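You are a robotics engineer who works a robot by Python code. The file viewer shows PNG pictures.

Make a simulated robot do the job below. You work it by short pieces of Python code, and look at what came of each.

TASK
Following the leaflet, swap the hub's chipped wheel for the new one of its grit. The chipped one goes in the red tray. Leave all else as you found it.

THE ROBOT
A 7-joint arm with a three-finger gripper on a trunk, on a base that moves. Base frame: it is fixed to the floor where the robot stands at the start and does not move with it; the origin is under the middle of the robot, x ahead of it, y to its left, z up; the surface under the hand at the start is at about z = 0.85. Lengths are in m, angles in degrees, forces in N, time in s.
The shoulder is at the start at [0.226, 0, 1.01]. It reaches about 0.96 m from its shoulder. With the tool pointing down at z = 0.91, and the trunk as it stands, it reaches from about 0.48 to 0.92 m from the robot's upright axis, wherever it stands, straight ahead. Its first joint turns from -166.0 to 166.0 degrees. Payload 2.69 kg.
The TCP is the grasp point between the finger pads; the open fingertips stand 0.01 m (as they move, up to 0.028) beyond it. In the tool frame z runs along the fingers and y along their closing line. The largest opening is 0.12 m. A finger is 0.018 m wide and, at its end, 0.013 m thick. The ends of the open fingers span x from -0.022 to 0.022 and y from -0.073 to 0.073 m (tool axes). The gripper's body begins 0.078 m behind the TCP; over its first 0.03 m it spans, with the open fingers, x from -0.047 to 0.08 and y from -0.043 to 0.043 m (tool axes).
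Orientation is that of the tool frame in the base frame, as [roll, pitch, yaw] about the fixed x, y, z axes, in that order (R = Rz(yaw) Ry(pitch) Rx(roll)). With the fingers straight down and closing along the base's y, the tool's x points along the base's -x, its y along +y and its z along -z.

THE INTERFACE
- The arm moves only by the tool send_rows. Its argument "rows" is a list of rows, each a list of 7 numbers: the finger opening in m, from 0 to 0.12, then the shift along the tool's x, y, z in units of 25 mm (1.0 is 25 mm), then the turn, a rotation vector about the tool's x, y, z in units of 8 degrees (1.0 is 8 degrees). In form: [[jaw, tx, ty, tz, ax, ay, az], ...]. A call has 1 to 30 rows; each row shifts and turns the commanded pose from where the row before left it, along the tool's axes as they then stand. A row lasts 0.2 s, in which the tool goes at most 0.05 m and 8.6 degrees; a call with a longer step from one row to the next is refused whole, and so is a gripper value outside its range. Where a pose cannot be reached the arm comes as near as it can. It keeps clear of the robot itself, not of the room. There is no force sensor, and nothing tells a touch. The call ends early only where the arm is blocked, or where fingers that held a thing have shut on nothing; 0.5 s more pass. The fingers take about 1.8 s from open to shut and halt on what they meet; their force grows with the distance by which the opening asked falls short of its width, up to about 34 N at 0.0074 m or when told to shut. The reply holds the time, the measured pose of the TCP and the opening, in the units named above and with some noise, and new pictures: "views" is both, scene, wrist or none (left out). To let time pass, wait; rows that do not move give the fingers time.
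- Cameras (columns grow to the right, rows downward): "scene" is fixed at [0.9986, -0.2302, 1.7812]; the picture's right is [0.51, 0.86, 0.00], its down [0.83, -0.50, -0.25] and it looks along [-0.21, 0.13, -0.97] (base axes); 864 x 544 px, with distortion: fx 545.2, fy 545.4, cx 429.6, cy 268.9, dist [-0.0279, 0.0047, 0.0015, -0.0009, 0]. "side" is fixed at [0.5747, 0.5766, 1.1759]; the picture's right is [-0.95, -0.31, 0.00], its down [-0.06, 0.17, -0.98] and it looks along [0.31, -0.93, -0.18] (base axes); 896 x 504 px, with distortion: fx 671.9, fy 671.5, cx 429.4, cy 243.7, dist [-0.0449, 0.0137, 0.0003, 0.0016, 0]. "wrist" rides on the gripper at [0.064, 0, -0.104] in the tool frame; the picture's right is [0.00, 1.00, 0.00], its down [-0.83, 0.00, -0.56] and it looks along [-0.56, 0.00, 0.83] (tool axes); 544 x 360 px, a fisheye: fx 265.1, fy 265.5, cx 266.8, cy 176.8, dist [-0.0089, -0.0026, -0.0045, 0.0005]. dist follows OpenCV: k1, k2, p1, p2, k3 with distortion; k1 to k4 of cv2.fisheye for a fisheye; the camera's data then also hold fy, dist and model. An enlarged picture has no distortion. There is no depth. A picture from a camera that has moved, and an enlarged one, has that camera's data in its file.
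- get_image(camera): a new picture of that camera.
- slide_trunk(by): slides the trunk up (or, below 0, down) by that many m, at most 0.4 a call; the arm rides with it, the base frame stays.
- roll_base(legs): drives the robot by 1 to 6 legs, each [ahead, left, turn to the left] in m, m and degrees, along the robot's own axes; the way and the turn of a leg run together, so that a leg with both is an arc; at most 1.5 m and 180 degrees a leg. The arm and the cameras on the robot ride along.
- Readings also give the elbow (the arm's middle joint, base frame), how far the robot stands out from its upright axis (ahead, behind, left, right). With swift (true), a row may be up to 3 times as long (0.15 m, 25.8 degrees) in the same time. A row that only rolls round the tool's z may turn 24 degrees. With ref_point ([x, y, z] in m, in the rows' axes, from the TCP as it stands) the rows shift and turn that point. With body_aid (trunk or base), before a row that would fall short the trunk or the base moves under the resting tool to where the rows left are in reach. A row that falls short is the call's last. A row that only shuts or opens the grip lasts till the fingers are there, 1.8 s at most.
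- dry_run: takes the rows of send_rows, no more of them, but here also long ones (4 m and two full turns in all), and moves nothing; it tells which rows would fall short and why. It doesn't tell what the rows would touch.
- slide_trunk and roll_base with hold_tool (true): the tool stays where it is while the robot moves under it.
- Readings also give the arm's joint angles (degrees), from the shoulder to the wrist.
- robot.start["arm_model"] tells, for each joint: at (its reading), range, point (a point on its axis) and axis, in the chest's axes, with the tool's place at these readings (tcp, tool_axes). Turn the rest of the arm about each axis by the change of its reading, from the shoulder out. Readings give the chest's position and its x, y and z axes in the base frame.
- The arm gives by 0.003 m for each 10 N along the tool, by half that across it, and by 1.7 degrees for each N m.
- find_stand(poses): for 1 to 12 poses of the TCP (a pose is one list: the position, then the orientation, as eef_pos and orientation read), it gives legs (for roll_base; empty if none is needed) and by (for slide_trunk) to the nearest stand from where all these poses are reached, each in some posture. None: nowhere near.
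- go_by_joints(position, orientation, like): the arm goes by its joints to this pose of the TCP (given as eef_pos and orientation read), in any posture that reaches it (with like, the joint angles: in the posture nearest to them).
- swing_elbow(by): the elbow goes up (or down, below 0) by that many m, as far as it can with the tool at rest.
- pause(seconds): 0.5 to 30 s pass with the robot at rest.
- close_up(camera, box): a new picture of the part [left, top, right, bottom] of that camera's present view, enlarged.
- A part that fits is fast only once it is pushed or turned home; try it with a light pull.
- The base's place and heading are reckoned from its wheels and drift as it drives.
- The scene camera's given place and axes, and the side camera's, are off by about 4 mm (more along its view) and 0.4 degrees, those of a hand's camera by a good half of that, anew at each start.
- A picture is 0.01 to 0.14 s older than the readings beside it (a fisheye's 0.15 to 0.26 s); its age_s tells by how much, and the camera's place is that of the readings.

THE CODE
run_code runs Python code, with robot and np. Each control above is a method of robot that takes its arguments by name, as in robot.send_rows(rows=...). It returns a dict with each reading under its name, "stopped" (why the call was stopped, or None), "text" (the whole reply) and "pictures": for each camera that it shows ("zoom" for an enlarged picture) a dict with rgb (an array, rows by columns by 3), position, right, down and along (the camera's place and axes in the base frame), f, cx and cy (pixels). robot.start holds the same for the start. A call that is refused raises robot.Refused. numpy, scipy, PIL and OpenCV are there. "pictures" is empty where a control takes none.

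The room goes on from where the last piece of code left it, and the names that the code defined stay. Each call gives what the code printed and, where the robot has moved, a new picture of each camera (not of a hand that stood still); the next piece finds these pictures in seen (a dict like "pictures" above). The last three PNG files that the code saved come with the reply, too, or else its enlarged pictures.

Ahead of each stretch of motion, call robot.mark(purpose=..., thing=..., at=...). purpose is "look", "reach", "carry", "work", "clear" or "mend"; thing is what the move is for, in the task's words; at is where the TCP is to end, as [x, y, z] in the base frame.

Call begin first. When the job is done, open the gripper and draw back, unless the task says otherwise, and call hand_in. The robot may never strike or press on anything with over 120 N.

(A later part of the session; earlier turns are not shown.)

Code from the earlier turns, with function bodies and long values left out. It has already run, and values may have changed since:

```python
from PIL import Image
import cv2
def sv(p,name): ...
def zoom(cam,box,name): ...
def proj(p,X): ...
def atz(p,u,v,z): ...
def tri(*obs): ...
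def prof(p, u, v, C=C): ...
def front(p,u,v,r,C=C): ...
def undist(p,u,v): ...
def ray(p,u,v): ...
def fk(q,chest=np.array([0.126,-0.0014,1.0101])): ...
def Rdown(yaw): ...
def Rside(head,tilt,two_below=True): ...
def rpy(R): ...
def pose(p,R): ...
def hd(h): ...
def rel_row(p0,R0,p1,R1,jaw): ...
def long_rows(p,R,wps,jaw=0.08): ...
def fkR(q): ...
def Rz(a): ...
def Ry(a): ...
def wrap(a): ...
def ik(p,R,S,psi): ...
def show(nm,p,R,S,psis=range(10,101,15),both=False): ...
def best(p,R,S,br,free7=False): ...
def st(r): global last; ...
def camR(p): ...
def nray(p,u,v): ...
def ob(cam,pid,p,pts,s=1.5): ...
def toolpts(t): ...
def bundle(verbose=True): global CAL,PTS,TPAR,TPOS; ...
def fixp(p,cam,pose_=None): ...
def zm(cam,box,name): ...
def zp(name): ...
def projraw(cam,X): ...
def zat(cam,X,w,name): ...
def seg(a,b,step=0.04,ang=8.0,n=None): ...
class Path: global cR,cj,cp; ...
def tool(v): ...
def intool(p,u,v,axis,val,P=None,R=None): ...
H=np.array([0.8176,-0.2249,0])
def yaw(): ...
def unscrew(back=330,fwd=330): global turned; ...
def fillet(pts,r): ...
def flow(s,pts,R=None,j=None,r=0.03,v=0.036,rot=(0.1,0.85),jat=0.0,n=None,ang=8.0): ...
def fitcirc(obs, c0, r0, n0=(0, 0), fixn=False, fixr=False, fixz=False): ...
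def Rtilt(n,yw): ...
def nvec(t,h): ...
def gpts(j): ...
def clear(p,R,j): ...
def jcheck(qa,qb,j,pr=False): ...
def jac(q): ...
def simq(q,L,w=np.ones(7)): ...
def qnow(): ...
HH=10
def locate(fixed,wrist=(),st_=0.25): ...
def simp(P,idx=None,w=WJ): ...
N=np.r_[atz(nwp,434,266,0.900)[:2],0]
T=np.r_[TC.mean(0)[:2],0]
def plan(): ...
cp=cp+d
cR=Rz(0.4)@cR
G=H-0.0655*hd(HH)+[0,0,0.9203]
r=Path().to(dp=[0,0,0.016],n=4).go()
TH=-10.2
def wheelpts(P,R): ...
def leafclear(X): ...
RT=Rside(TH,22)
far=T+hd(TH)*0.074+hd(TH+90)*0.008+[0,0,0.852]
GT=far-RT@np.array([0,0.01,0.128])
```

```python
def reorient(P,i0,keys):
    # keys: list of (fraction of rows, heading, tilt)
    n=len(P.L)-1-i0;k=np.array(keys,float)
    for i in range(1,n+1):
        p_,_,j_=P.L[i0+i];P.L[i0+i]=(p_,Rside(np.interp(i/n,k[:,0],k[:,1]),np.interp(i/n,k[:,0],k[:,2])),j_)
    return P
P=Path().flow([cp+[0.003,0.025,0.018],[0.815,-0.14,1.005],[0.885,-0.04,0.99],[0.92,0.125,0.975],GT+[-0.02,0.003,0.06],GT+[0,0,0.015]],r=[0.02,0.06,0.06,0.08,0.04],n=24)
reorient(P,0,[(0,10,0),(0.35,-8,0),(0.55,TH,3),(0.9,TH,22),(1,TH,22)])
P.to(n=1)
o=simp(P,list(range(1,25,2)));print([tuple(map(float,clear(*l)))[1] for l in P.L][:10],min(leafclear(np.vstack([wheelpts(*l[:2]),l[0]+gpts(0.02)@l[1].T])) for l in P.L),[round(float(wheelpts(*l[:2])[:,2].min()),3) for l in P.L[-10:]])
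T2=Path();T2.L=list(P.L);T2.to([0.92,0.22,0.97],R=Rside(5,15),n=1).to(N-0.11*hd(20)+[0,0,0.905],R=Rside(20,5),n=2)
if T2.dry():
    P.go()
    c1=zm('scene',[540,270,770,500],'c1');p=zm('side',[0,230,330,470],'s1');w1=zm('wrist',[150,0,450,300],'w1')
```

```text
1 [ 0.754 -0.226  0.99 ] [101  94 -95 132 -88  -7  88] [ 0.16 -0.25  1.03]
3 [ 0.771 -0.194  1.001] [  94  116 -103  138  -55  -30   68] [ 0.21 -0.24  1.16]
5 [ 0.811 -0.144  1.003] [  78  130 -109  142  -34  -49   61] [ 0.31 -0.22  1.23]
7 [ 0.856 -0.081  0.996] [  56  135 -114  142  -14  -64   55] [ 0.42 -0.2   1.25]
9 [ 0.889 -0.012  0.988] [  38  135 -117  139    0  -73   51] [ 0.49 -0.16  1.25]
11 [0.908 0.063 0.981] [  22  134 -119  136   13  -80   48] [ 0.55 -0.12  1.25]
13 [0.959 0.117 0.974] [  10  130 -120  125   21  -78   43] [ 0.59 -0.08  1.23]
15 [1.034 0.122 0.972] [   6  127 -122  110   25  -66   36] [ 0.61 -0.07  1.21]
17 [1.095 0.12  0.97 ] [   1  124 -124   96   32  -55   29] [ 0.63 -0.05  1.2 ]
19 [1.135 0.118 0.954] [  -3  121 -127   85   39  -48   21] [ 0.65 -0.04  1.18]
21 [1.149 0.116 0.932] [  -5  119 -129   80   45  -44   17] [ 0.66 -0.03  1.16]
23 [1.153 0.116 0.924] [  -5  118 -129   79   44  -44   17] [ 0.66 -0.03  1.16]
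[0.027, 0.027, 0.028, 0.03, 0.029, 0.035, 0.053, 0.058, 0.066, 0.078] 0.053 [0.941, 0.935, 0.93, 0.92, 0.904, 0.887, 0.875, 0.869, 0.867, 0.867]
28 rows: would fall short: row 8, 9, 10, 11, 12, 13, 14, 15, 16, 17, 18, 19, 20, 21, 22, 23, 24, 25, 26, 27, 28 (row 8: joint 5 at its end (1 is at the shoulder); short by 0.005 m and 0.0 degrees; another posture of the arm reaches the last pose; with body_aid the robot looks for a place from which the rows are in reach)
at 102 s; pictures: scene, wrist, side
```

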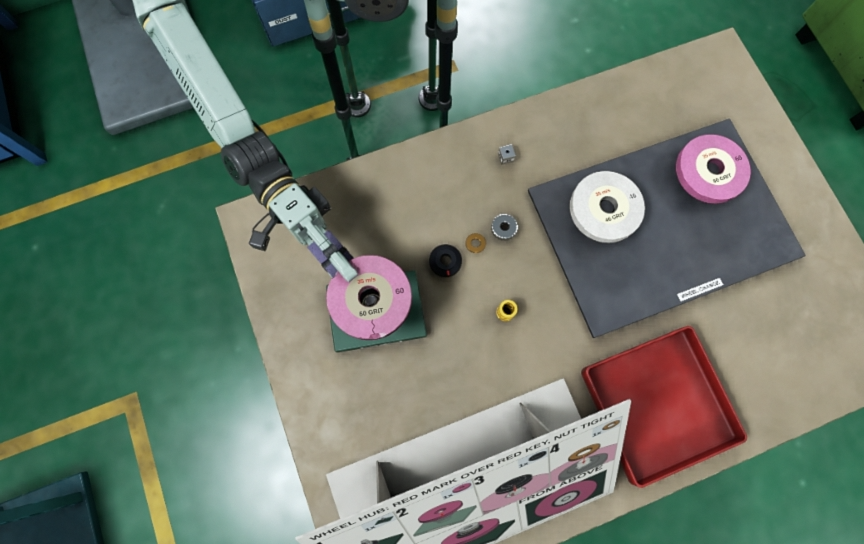

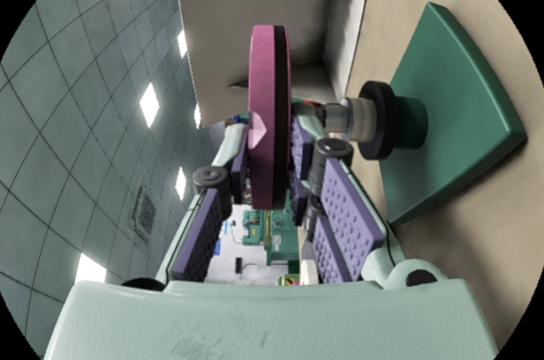

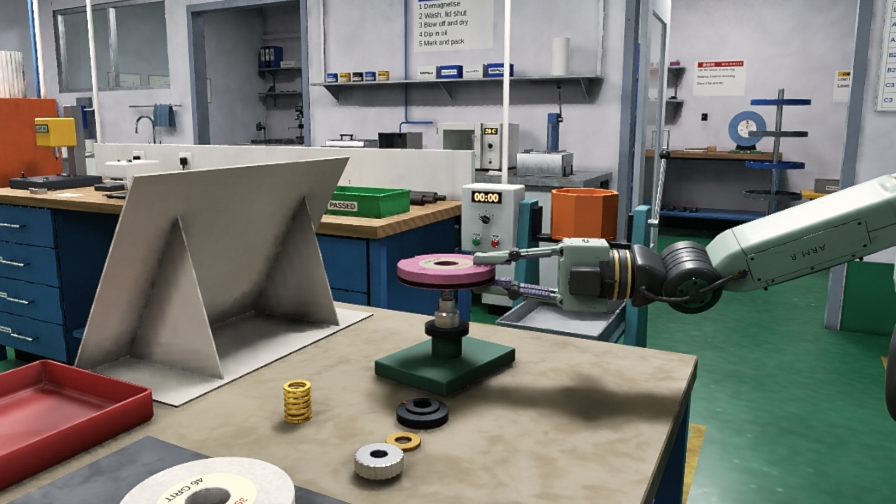

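```python
def carry(keys):
    P=Path().flow([cp+[0.005,0.025,0.014],[0.815,-0.14,1.0],[0.885,-0.04,0.985],[0.92,0.125,0.975],GT+[-0.02,0.003,0.06],GT+[0,0,0.015]],r=[0.02,0.06,0.06,0.08,0.04],n=24)
    reorient(P,0,keys);return P.to(n=1)
def test(P):
    T2=Path();T2.L=list(P.L);T2.to([0.92,0.22,0.97],R=Rside(5,15),n=1).to(N-0.11*hd(20)+[0,0,0.905],R=Rside(20,5),n=2);return T2.dry()
for t in (0,-4,-8):
    P=carry([(0,10,0),(0.12,10,t),(0.25,8,t),(0.55,0,3),(0.9,TH,22),(1,TH,22)]);print(t);simp(P,[0,1,2,3,4,5,7]);print([tuple(map(float,clear(*l))) for l in P.L][:10]);test(P)
```

```text
0
0 [ 0.754 -0.234  0.984] [  97  109 -105  128 -104  -25  109] [ 0.19 -0.25  1.12]
1 [ 0.755 -0.225  0.988] [  97  108 -103  129 -102  -22  108] [ 0.19 -0.25  1.12]
2 [ 0.761 -0.211  0.994] [  98  105 -100  131  -99  -17  103] [ 0.18 -0.25  1.1 ]
3 [ 0.773 -0.193  0.997] [ 97  96 -95 133 -78  -8  79] [ 0.18 -0.26  1.04]
4 [ 0.791 -0.17   0.998] [  91  110 -101  135  -65  -23   73] [ 0.22 -0.26  1.13]
5 [ 0.812 -0.142  0.998] [  83  118 -105  136  -54  -32   69] [ 0.27 -0.26  1.17]
7 [ 0.857 -0.08   0.991] [  65  129 -112  138  -35  -48   62] [ 0.37 -0.23  1.23]
[(0.083, 0.027), (0.084, 0.026), (0.089, 0.027), (0.095, 0.024), (0.098, 0.025), (0.099, 0.036), (0.099, 0.04), (0.098, 0.044), (0.095, 0.049), (0.093, 0.056)]
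28 rows: every row is in reach
-4
0 [ 0.754 -0.234  0.984] [  97  108 -105  128 -104  -25  108] [ 0.19 -0.25  1.11]
1 [ 0.755 -0.225  0.988] [  98  105 -103  129 -103  -23  106] [ 0.18 -0.25  1.09]
2 [ 0.761 -0.211  0.994] [  98   99 -100  131 -100  -18  100] [ 0.18 -0.26  1.06]
3 [ 0.773 -0.193  0.997] [ 97  90 -95 133 -82  -8  79] [ 0.18 -0.26  1.02]
4 [ 0.791 -0.17   0.998] [  91  103 -101  135  -66  -23   69] [ 0.22 -0.27  1.09]
5 [ 0.812 -0.142  0.998] [  84  111 -105  136  -56  -33   64] [ 0.26 -0.27  1.13]
7 [ 0.857 -0.08   0.991] [  66  122 -110  138  -36  -48   56] [ 0.37 -0.25  1.19]
[(0.083, 0.027), (0.079, 0.026), (0.078, 0.027), (0.078, 0.026), (0.082, 0.027), (0.083, 0.038), (0.082, 0.034), (0.084, 0.04), (0.083, 0.044), (0.083, 0.053)]
28 rows: every row is in reach
-8
0 [ 0.754 -0.234  0.984] [  97  106 -105  128 -105  -25  107] [ 0.18 -0.25  1.1 ]
1 [ 0.755 -0.225  0.988] [  98  101 -103  129 -104  -23  104] [ 0.18 -0.26  1.07]
2 [ 0.761 -0.211  0.994] [  98   95 -101  130 -102  -19   98] [ 0.18 -0.26  1.03]
3 [ 0.773 -0.193  0.997] [ 97  80 -94 132 -92  -4  82] [ 0.18 -0.26  0.95]
4 [ 0.791 -0.17   0.998] [  91   96 -101  134  -69  -22   67] [ 0.21 -0.28  1.04]
5 [ 0.812 -0.142  0.998] [  84  104 -104  136  -58  -32   60] [ 0.26 -0.28  1.09]
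7 [ 0.857 -0.08   0.991] [  67  116 -109  138  -38  -48   51] [ 0.36 -0.27  1.16]
[(0.083, 0.027), (0.073, 0.026), (0.066, 0.028), (0.063, 0.027), (0.066, 0.029), (0.067, 0.037), (0.066, 0.03), (0.07, 0.037), (0.071, 0.04), (0.073, 0.05)]
28 rows: every row is in reach
at 102 s; pictures: scene, wrist, side
```

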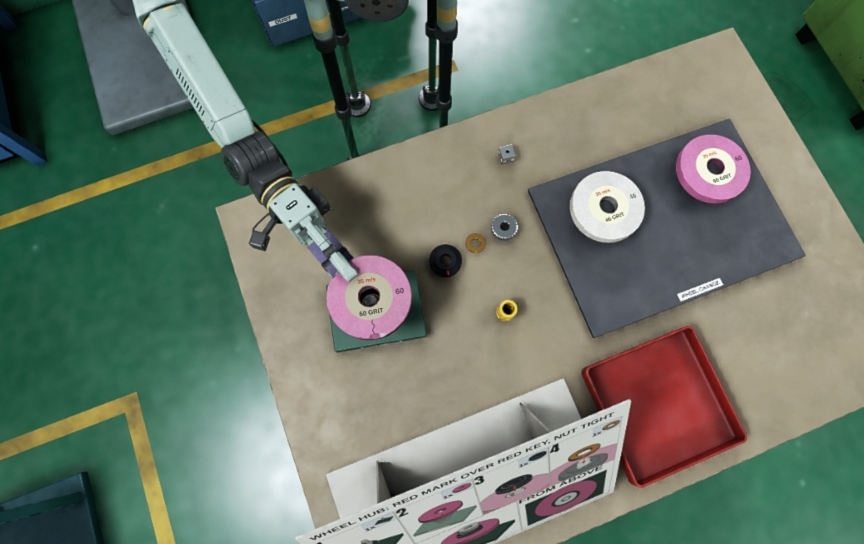

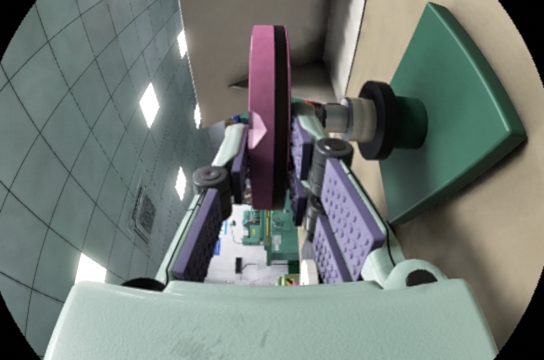

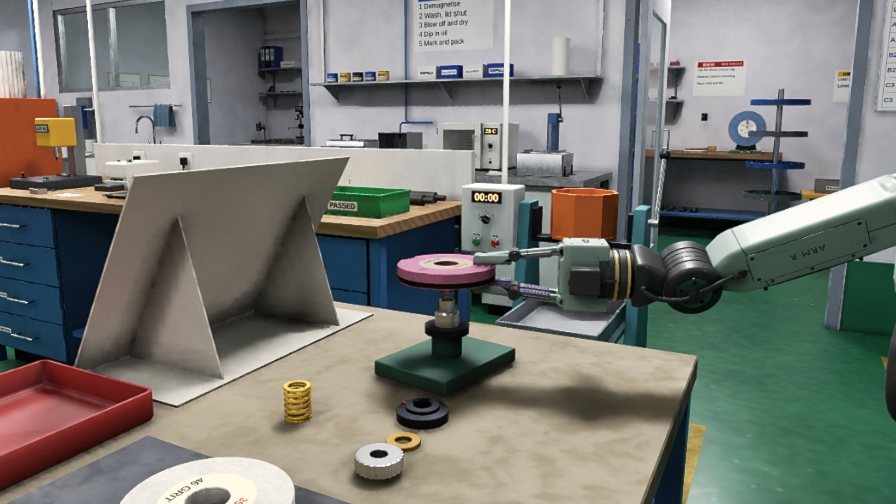

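```python
r=st(robot.swing_elbow(by=0.045))
P=carry([(0,10,0),(0.25,10,0),(0.55,0,3),(0.9,TH,22),(1,TH,22)]);o=simp(P,[1,3,4,5,7])
if test(P):
    P.go()
    c1=zm('scene',[540,270,770,500],'c1');p=zm('side',[0,230,330,470],'s1');w1=zm('wrist',[150,0,450,300],'w1')
```

```text
{'stopped': None, 'time_s': 102.6, 'eef_pos': [0.7532, -0.242, 0.9832], 'orientation': [-90.1, 0.1, -80.1], 'opening': 0.0199, 'joint angles': [95.8, 111.8, -106.3, 127.1, -102.2, -27.1, 108.9], 'elbow': [0.1938, -0.2514, 1.1342], 'chest position': [0.2512, 0.0981, 1.0098], 'robot x, y, heading': [0.1336, 0.1526, -25.4]}
1 [ 0.755 -0.225  0.988] [  97  111 -104  129 -100  -25  107] [ 0.19 -0.25  1.13]
3 [ 0.773 -0.193  0.997] [ 96 104 -98 133 -86 -15  90] [ 0.19 -0.26  1.09]
4 [ 0.791 -0.17   0.998] [  91  110 -101  134  -70  -22   78] [ 0.22 -0.26  1.12]
5 [ 0.812 -0.142  0.998] [  84  117 -104  135  -60  -30   73] [ 0.27 -0.26  1.16]
7 [ 0.857 -0.08   0.991] [  65  129 -112  137  -38  -47   64] [ 0.37 -0.23  1.23]
28 rows: every row is in reach
{'stopped': None, 'time_s': 108.1, 'eef_pos': [1.1538, 0.1059, 0.9229], 'orientation': [-111.8, 0.0, -100.4], 'opening': 0.0199, 'joint angles': [2.9, 102.6, -105.9, 77.9, 33.9, -54.3, 0.0], 'elbow': [0.668, -0.0846, 1.0778], 'chest position': [0.2519, 0.0975, 1.0094], 'robot x, y, heading': [0.1336, 0.1526, -25.4]}
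   cmd [1.1525 0.1158 0.9242] err mm [ 1.3 -9.9 -1.3] deg [-0.  -0.2 -0.2]
at 108 s; pictures: scene, wrist, side, c1.png, s1.png, w1.png
```

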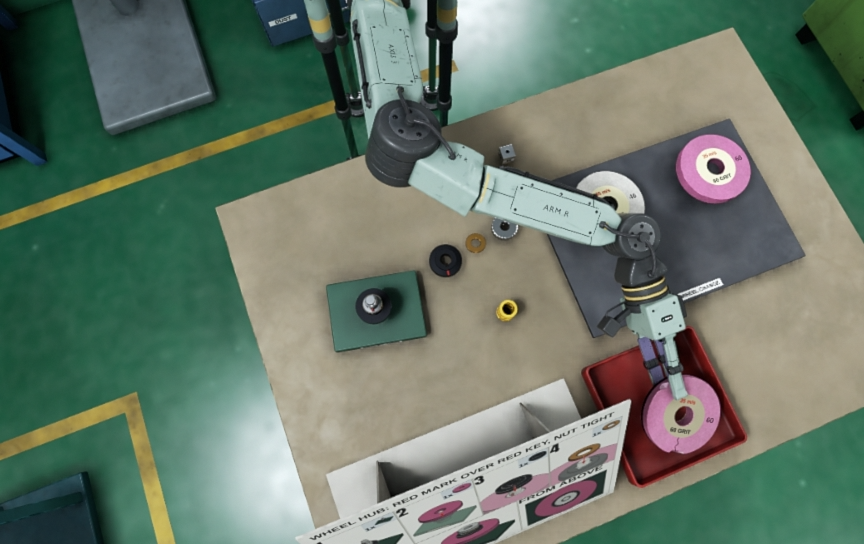

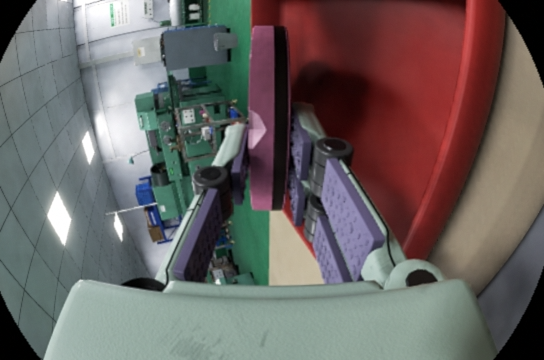

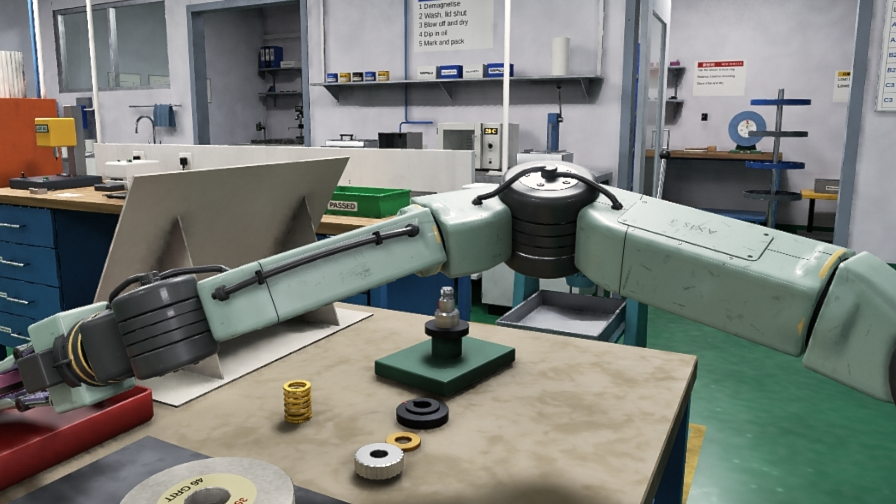

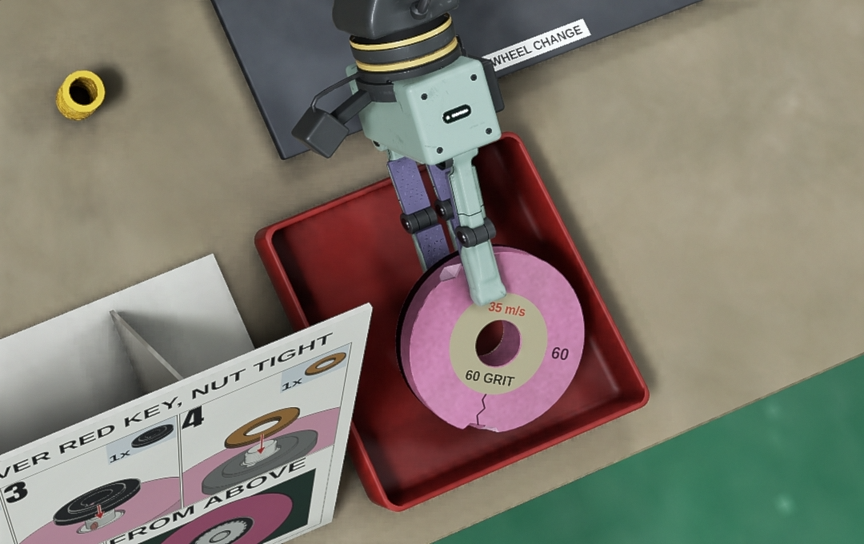

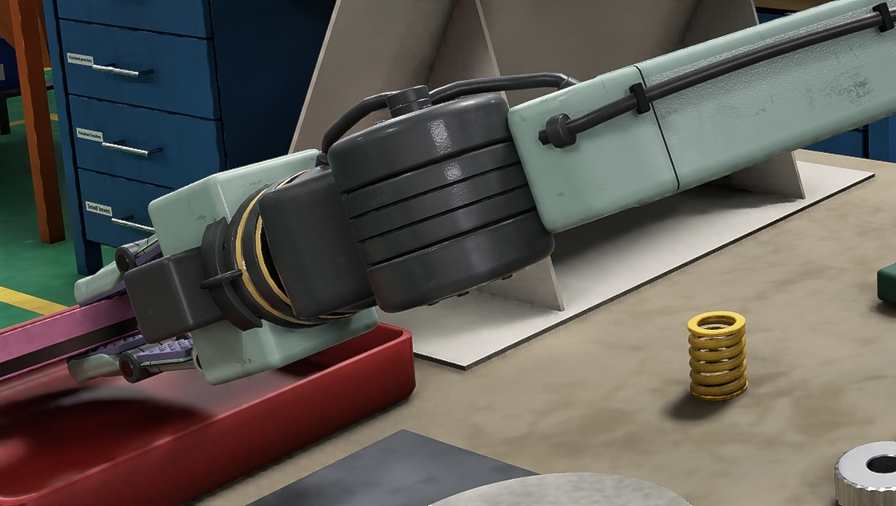

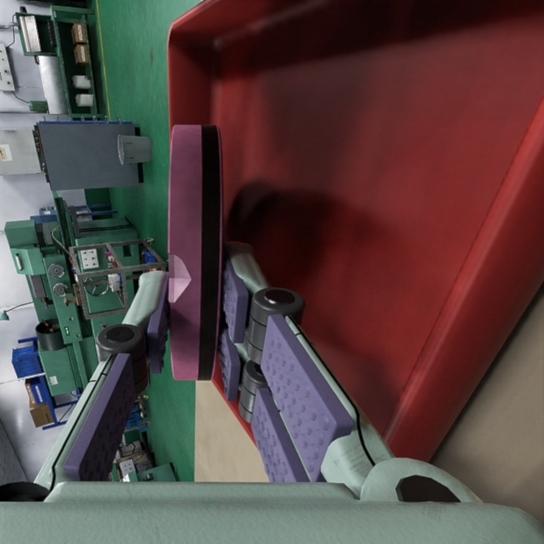

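```python
x=locate([(c1,{'T_m2':(424,96.5),'T_m1':(473.5,77),'T_m4':(439.5,150),'T_m3':(489,131)})],st_=0.1)
print('wheel top centre pred',proj(c1,tool([0,-0.01,0.0655])),'seen (498,343)',atz(c1,498,343,tool([0,-0.01,0.0655])[0,2])-tool([0,-0.01,0.0655])[0])
print('knuckle side pred',proj(p,tool([[-0.024,0.023,-0.021],[-0.011,-0.023,-0.021]])),'seen (128,367),(122,259)')
U=hd(TH);V=hd(TH+90);T0=T+V*0.008
def tippose(u,z,th,j):
    R=Rside(TH,th);return T0+U*u+[0,0,z]-R@np.array([0,j/2,0.030]),R,j
def chk(P_,R,j,uf=0.082):
    h=j/2;rim=[R.T@(T0+U*u+[0,0,0.885]-P_) for u in(-0.093,-0.098)];out=[]
    for q in rim:
        q=q[1:];
        def sd_(a,b,r): a,b=np.array(a),np.array(b);t=np.clip((q-a)@(b-a)/((b-a)@(b-a)+1e-12),0,1);return np.linalg.norm(q-a-t*(b-a))-r
        out+=[sd_((h+.0065,.024),(h+.009,-.015),.007),sd_((h+.013,-.021),(h+.013,-.021),.008),sd_((h+.013,-.021),(.03,-.083),.006),sd_((.04,-.081),(.04,-.135),.003)]
    low=(P_+R@np.array([0,h+.0065,.024]))[2]-.007-0.852
    tip=P_+R@np.array([0,h,.03]);res=None
    for a in np.radians(np.arange(30,-0.01,-0.1)):
        e=R.T@(T0+U*(uf-0.125*np.cos(a))+[0,0,0.852+0.125*np.sin(a)]-P_)
        if e[1]>=h and e[2]<=0.03: res=(round(float(np.degrees(a)),1),round(float(0.03-e[2]),3));break
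    need=None
    if res: dl=np.arcsin(-R[2,2])-np.radians(res[0]);need=round(float(res[1]*np.tan(dl)+0.02/np.cos(dl)),3)
    return round(float(min(out)),4),round(float(low),4),res,need
far=T0+U*0.082+[0,0,0.852];GT=far-RT@np.array([0,0.01,0.128])
print(chk(GT,RT,0.02),chk(GT,RT,0.042))
REL=[(-0.015,0.876,28,0.044),(-0.019,0.873,34,0.046),(-0.024,0.870,40,0.046),(-0.030,0.867,46,0.046),(-0.036,0.865,51,0.046),(-0.041,0.865,54,0.046),(-0.045,0.867,54,0.046),(-0.050,0.874,54,0.046)]
for k in REL: print(k,chk(*tippose(*k)))
P=Path().to(GT,n=3)
for k in REL: P.L.append(tippose(*k))
P.dry();o=simp(P,[2,5,8,10])
```

```text
dpos mm [-0.7943 -2.3825  1.0912] drot [ 0.0002 -0.0013  0.139 ] res [ 0.  -0.1  0.2  0.1 -0.1  0.2 -0.2 -0.2  0.  -0.   0.1]
wheel top centre pred [[499.9931 344.2377]] seen (498,343) [-0.0013 -0.0007  0.    ]
knuckle side pred [[122.459  363.9847]
 [118.6532 258.1398]] seen (128,367),(122,259)
(0.0129, 0.0259, (22.0, 0.027), 0.02) (0.0066, 0.0157, (16.9, 0.027), 0.022)
(-0.015, 0.876, 28, 0.044) (0.0114, 0.0141, (16.7, 0.026), 0.026)
(-0.019, 0.873, 34, 0.046) (0.014, 0.012, (15.7, 0.023), 0.029)
(-0.024, 0.87, 40, 0.046) (0.0149, 0.0099, (14.2, 0.02), 0.032)
(-0.03, 0.867, 46, 0.046) (0.0126, 0.0078, (11.8, 0.015), 0.034)
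(-0.036, 0.865, 51, 0.046) (0.0107, 0.0066, (9.0, 0.009), 0.035)
(-0.041, 0.865, 54, 0.046) (0.0098, 0.007, (6.6, 0.002), 0.032)
(-0.045, 0.867, 54, 0.046) (0.0093, 0.009, None, None)
(-0.05, 0.874, 54, 0.046) (0.013, 0.016, None, None)
11 rows: every row is in reach
2 [1.16  0.114 0.909] [   2  101 -107   77   33  -54    0] [ 0.67 -0.07  1.07]
5 [1.161 0.114 0.907] [  -2  102 -101   64   62  -56  -26] [ 0.68 -0.05  1.08]
8 [1.153 0.116 0.903] [ -7 100 -94  50  75 -67 -44] [ 0.69 -0.02  1.07]
10 [1.145 0.117 0.912] [ -6 101 -94  53  75 -68 -42] [ 0.69 -0.03  1.08]
at 108 s; pictures: scene, wrist, side
```

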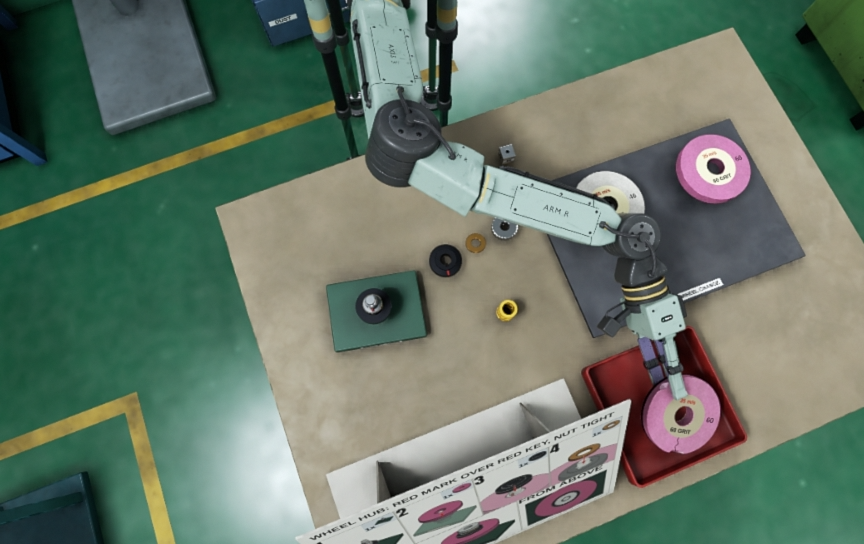

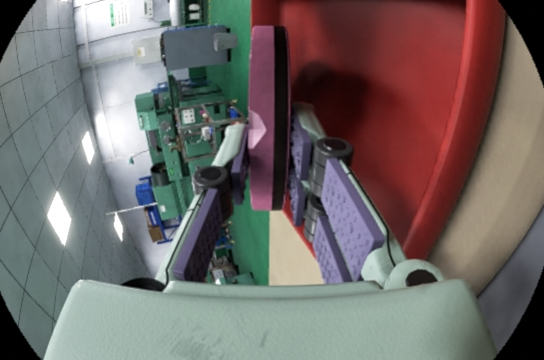

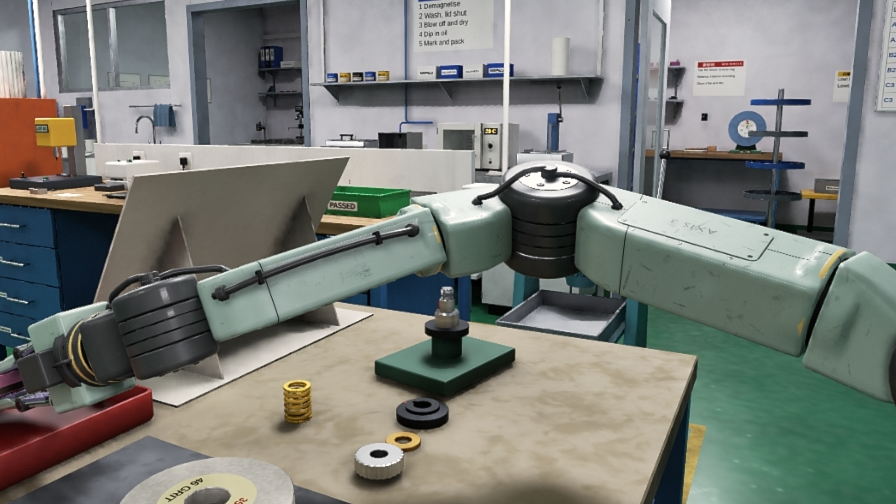

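```python
Path().flow([GT+[0,0,-0.0005]],n=5).to(j=0.028,n=1).go()
P=Path().to(j=0.04,n=1)
for k in REL[:6]: P.L.append(tippose(*k))
P.go()
w1=zm('wrist',[150,0,450,300],'w0')
robot.mark(purpose='clear',thing='chipped wheel',at=[1.12,0.12,0.95])
P=Path()
for k in REL[6:]: P.to(*tippose(*k),n=2)
P.to(dp=-cR[:,2]*0.015+[0,0,0.005],n=1).go()
c1=zm('scene',[540,270,770,500],'c1');w1=zm('wrist',[150,0,450,300],'w1')
```

```text
{'stopped': None, 'time_s': 109.6, 'eef_pos': [1.1605, 0.1062, 0.9119], 'orientation': [-112.1, 0.0, -100.3], 'opening': 0.0287, 'joint angles': [2.0, 101.1, -106.2, 75.6, 33.4, -53.2, -0.6], 'elbow': [0.6725, -0.0784, 1.0704], 'chest position': [0.2517, 0.0975, 1.0095], 'robot x, y, heading': [0.1335, 0.1526, -25.4]}
   cmd [1.1604 0.1144 0.9087] err mm [ 0.1 -8.2  3.2] deg [ 0.   0.1 -0.1]
{'stopped': None, 'time_s': 112.3, 'eef_pos': [1.1529, 0.1067, 0.9043], 'orientation': [-143.8, -0.1, -100.3], 'opening': 0.0473, 'joint angles': [-7.6, 101.4, -98.3, 49.1, 78.8, -64.5, -43.9], 'elbow': [0.6882, -0.0234, 1.075], 'chest position': [0.2516, 0.0975, 1.0095], 'robot x, y, heading': [0.1336, 0.1526, -25.4]}
   cmd [1.1534 0.1157 0.9028] err mm [-0.5 -9.   1.5] deg [-0.1 -0.2 -0.1]
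{'stopped': None, 'time_s': 113.8, 'eef_pos': [1.1356, 0.1101, 0.9292], 'orientation': [-143.7, -0.1, -100.3], 'opening': 0.0473, 'joint angles': [-4.8, 104.0, -96.6, 54.9, 78.8, -67.2, -41.3], 'elbow': [0.6816, -0.0374, 1.0941], 'chest position': [0.2517, 0.0975, 1.0094], 'robot x, y, heading': [0.1335, 0.1526, -25.4]}
   cmd [1.1359 0.1188 0.9289] err mm [-0.3 -8.7  0.3] deg [-0.2 -0.3 -0.1]
at 114 s; pictures: scene, wrist, side, w0.png, c1.png, w1.png
```

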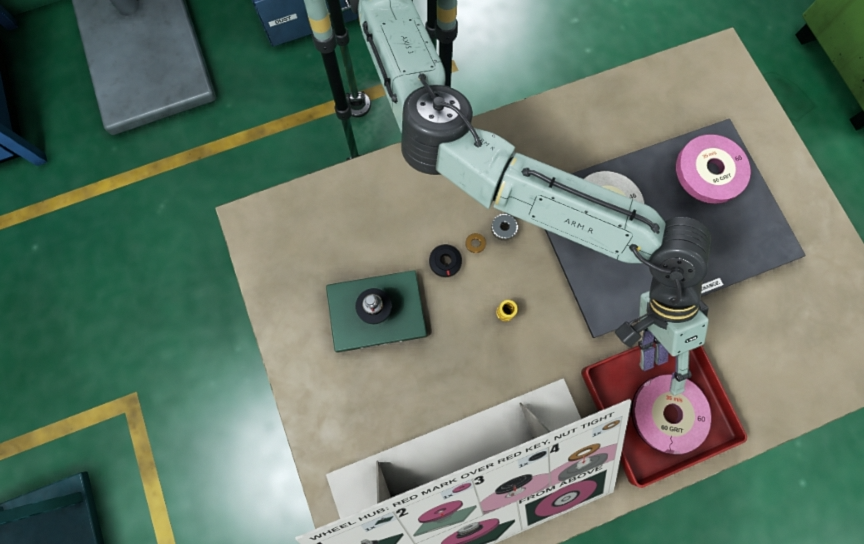

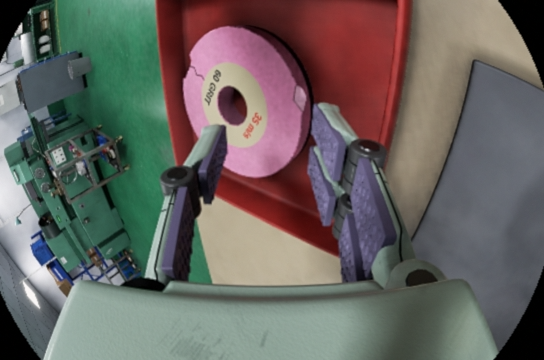

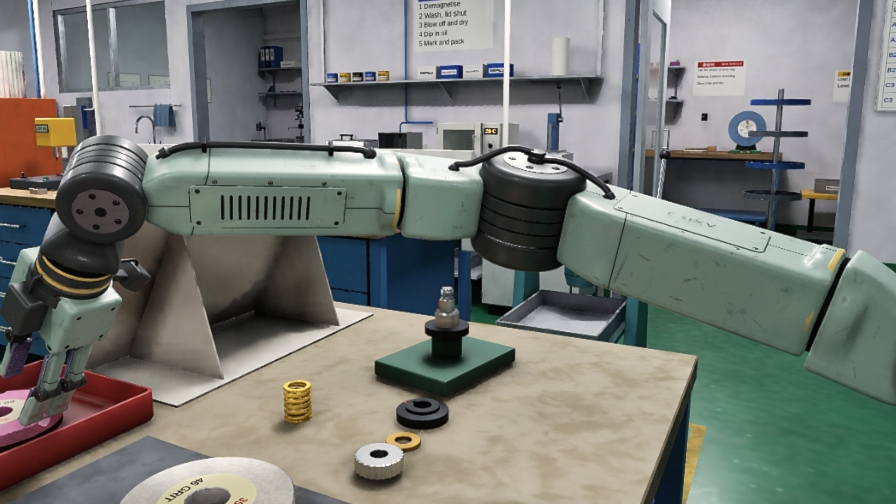

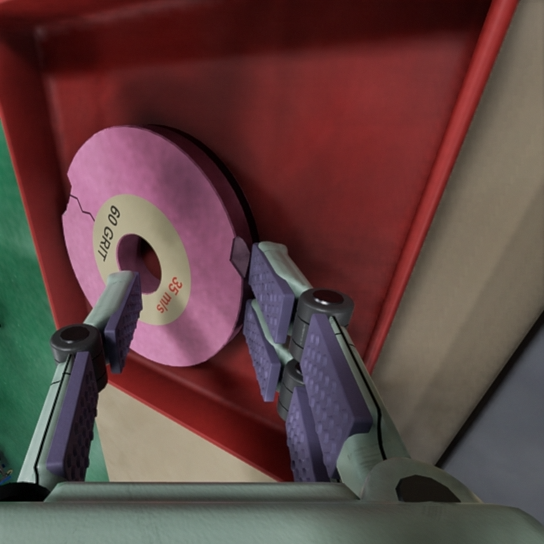

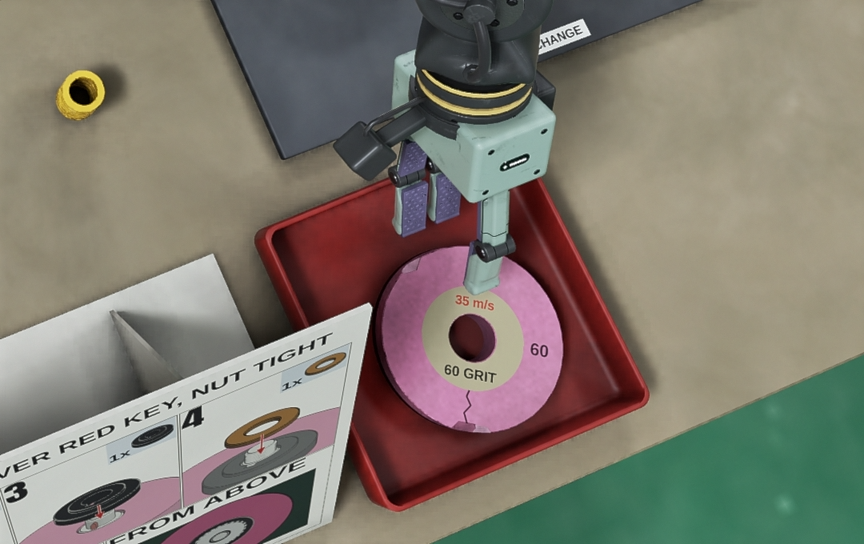

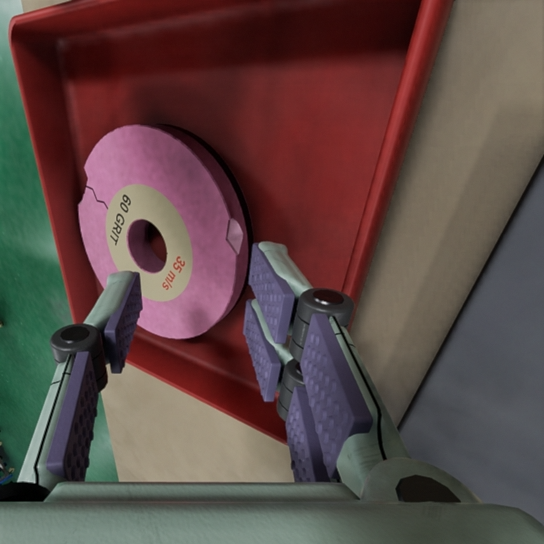

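```python
NH=20;NT=5
GN=N-0.0655*hd(NH)+[0,0,0.898]
robot.mark(purpose='reach',thing='new 60 grit wheel',at=[float(x) for x in GN])
P=Path().flow([cp+[-0.06,0.015,0.06],[0.90,0.27,0.985],N-0.135*hd(NH)+[0,-0.01,0.965],N-0.118*hd(NH)+[0,0,0.906]],r=[0.04,0.06,0.04],n=19,j=0.042)
reorient(P,0,[(0,TH,54),(0.08,TH,52),(0.7,NH,10),(0.9,NH,NT),(1,NH,NT)]).to(n=2)
def cl2(P_,R,j,Cs):
    X=P_+gpts(j)@R.T;return [round(float(np.hypot(np.maximum(np.linalg.norm(X[:,:2]-c[:2],axis=1)-0.0625,0),np.maximum(X[:,2]-0.901,0)).min()),3) for c in Cs]+[round(float(X[:,2].min()-0.848),3)]
print([cl2(*l,[N,PTS['white']]) for l in P.L]);o=simp(P)
if P.dry() and min(e[2] for q,e in o)>1.02:
    P.go()
    c1=zat('scene',tool([0,0,0.0])[0],260,'c1');w1=zm('wrist',[190,10,350,170],'w1')
```

```text
[[0.245, 0.152, 0.035], [0.242, 0.149, 0.039], [0.239, 0.142, 0.047], [0.234, 0.133, 0.06], [0.227, 0.125, 0.079], [0.212, 0.113, 0.092], [0.187, 0.088, 0.094], [0.158, 0.069, 0.094], [0.131, 0.06, 0.093], [0.101, 0.047, 0.093], [0.075, 0.04, 0.092], [0.055, 0.038, 0.09], [0.044, 0.04, 0.087], [0.043, 0.056, 0.083], [0.046, 0.074, 0.077], [0.044, 0.086, 0.06], [0.036, 0.092, 0.043], [0.031, 0.091, 0.029], [0.028, 0.089, 0.022], [0.027, 0.089, 0.019], [0.027, 0.089, 0.019], [0.027, 0.089, 0.019]]
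0 [1.133 0.12  0.932] [ -4 105 -97  58  78 -67 -39] [ 0.68 -0.04  1.1 ]
3 [1.09  0.131 0.973] [  8 110 -95  81  71 -61 -28] [ 0.65 -0.1   1.13]
6 [1.    0.193 0.987] [ 15 114 -92 107  55 -60  -9] [ 0.62 -0.13  1.16]
9 [0.908 0.263 0.984] [ 14 113 -91 126  36 -68   7] [ 0.62 -0.13  1.15]
12 [0.819 0.33  0.972] [  6 110 -96 138  18 -82  18] [ 0.65 -0.09  1.13]
15 [0.789 0.368 0.929] [  -6  106 -107  138    7  -93   24] [ 0.68 -0.02  1.1 ]
18 [0.796 0.374 0.906] [  -9  104 -112  135    2  -94   26] [ 0.69 -0.01  1.08]
21 rows: every row is in reach
{'stopped': None, 'time_s': 118.1, 'eef_pos': [0.796, 0.3679, 0.9056], 'orientation': [-94.9, 0.2, -70.4], 'opening': 0.0422, 'joint angles': [-6.2, 97.5, -108.7, 134.9, -1.3, -93.9, 19.2], 'elbow': [0.6912, -0.0352, 1.0464], 'chest position': [0.2515, 0.0975, 1.0099], 'robot x, y, heading': [0.1335, 0.1526, -25.4]}
   cmd [0.7957 0.3742 0.906 ] err mm [ 0.3 -6.3 -0.4] deg [ 0.2 -0.  -0.4]
at 118 s; pictures: scene, wrist, side, c1.png, w1.png
```

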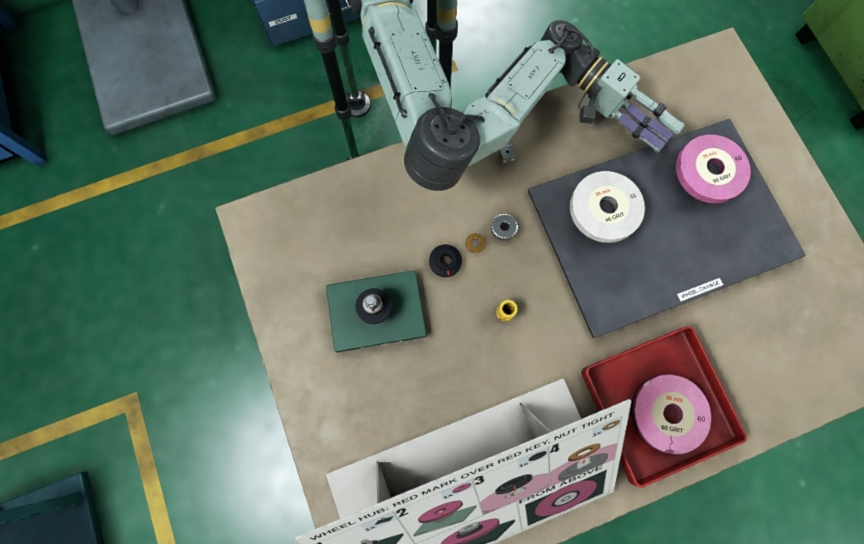

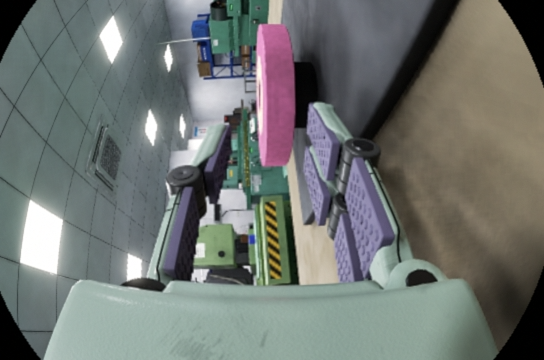

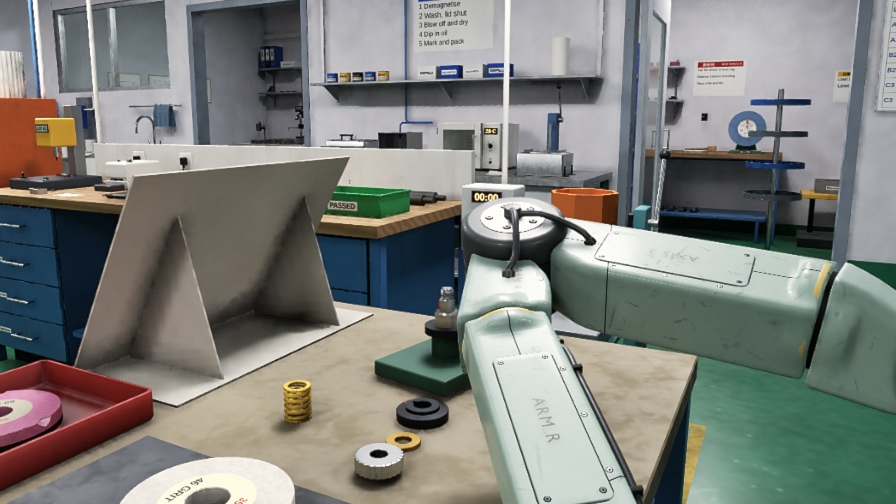

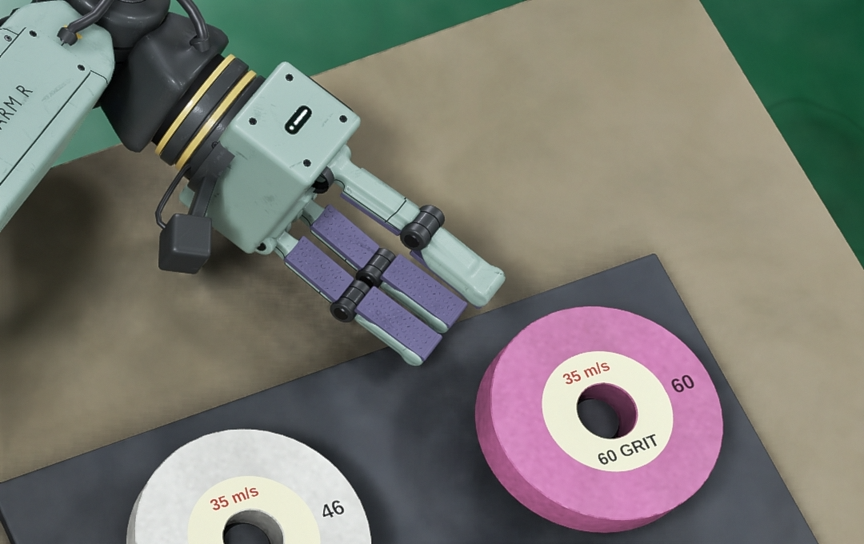

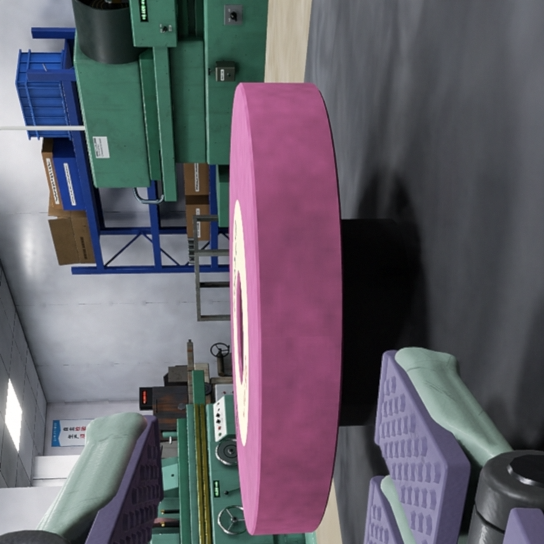

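```python
c_,n_,r_=fitcirc([(w1,0,[(241,83.5),(250,150),(255,300),(258,400),(259,480),(252,534),(230,200),(232,330),(238,470)]),(w1,0,[(312,83.5),(335,160),(342,300),(338,420),(310,533)],-0.0196)],N+[0,0,0.9],np.array([0.0622]),fixn=True,fixr=True)
x=locate([(c1,{'T_m2':(252.5,121),'T_m1':(289,77.5),'T_m4':(306.5,162.5),'T_m3':(343,118.5)})],st_=0.1)
print('scene-based wheel centre',atz(c1,607,411,0.9))
im=np.clip(w1['rgb'].astype(float)*4,0,255).astype(np.uint8).copy()
a=np.linspace(0,6.283,60)
for z in (0.854,):
    for u,v in proj(w1,np.r_[c_[:2],z]+0.03*np.stack([np.cos(a),np.sin(a),0*a],1)): cv2.circle(im,(int(round(u)),int(round(v))),1,(255,0,0),-1)
Image.fromarray(im).resize((900,900)).save('o.png')
```

```text
c [0.906  0.4144 0.9028] n [0. 0. 1.] tilt 0.0 dir 14 r [0.0622] rms 1.54
dpos mm [-1.8652 -0.8963 -3.6722] drot [ 0.0006 -0.0007 -0.0481] res [ 0.  -0.  -0.  -0.1  0.1  0.1 -0.2  0.1  0.  -0.  -0. ]
scene-based wheel centre [0.9066 0.4142 0.9   ]
at 118 s; pictures: o.png
```

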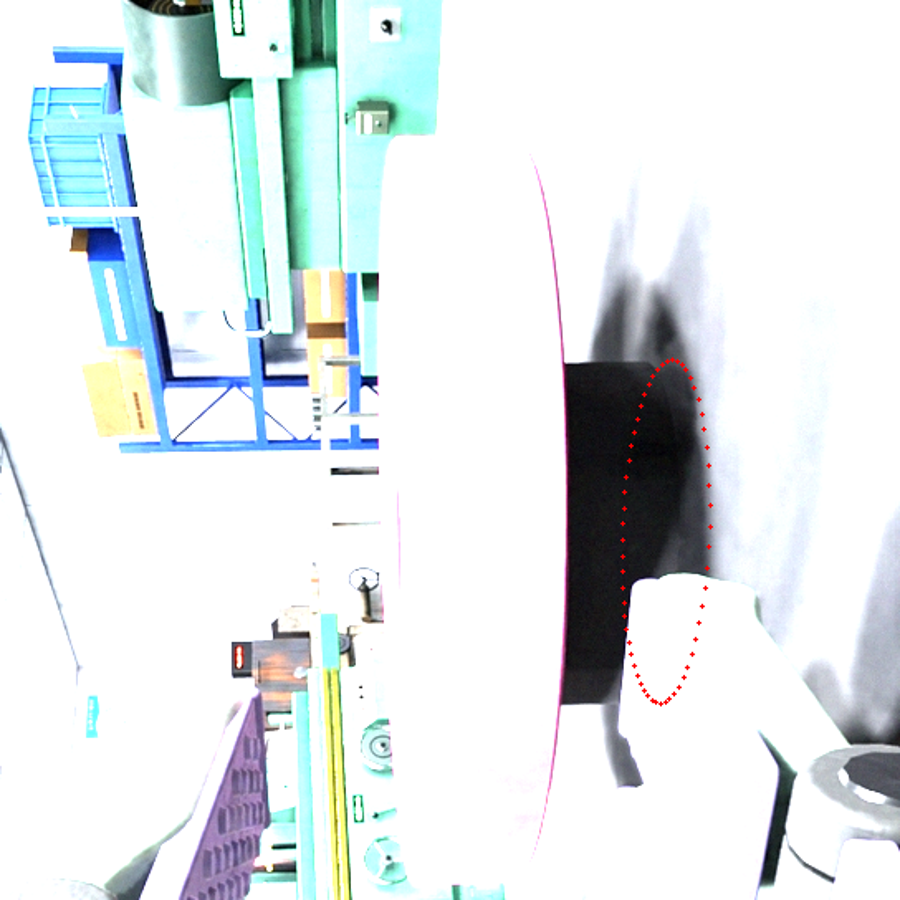

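```python
N=np.array([0.9065,0.4146,0]);GN=N-0.0655*hd(NH)+[0,0,0.9008]
P=Path().flow([N-0.098*hd(NH)+[0,0,0.9008],GN],r=0.01,n=7).to(n=1)
P.go()
w0=zm('wrist',[170,0,370,200],'w0')
Path().to(j=0.0,n=1).to(n=1).go()
robot.mark(purpose='carry',thing='new 60 grit wheel',at=[float(x) for x in G])
Path().flow([cp+[0,0,0.02]],n=4).to(n=1).go()
c1=zat('scene',tool([0,0,0.0])[0],260,'c1');w1=zm('wrist',[170,0,370,200],'w1')
```

```text
{'stopped': None, 'time_s': 120.1, 'eef_pos': [0.8466, 0.3835, 0.9021], 'orientation': [-95.0, 0.2, -70.4], 'opening': 0.0422, 'joint angles': [-6.7, 97.5, -108.6, 126.2, -1.1, -85.8, 19.3], 'elbow': [0.6917, -0.0309, 1.0461], 'chest position': [0.2504, 0.0974, 1.0102], 'robot x, y, heading': [0.1335, 0.1526, -25.4]}
   cmd [0.845  0.3922 0.9008] err mm [ 1.6 -8.7  1.3] deg [ 0.2  0.1 -0.4]
{'stopped': None, 'time_s': 121.2, 'eef_pos': [0.8459, 0.3829, 0.9005], 'orientation': [-94.9, 0.1, -70.4], 'opening': 0.0201, 'joint angles': [-6.8, 97.4, -108.7, 126.2, -1.3, -85.9, 19.3], 'elbow': [0.6914, -0.0288, 1.0427], 'chest position': [0.2505, 0.0974, 1.0103], 'robot x, y, heading': [0.1336, 0.1526, -25.4]}
   cmd [0.845  0.3922 0.9008] err mm [ 0.9 -9.3 -0.3] deg [ 0.1 -0.1 -0.4]
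{'stopped': None, 'time_s': 122.5, 'eef_pos': [0.8471, 0.3852, 0.9222], 'orientation': [-95.3, 0.1, -70.2], 'opening': 0.0201, 'joint angles': [-6.0, 98.8, -105.7, 126.9, 1.7, -85.2, 17.6], 'elbow': [0.6898, -0.034, 1.055], 'chest position': [0.2507, 0.0975, 1.0102], 'robot x, y, heading': [0.1336, 0.1526, -25.4]}
   cmd [0.845  0.3922 0.9208] err mm [ 2.1 -7.   1.4] deg [-0.   0.3 -0.2]
at 123 s; pictures: scene, wrist, side, w0.png, c1.png, w1.png
```

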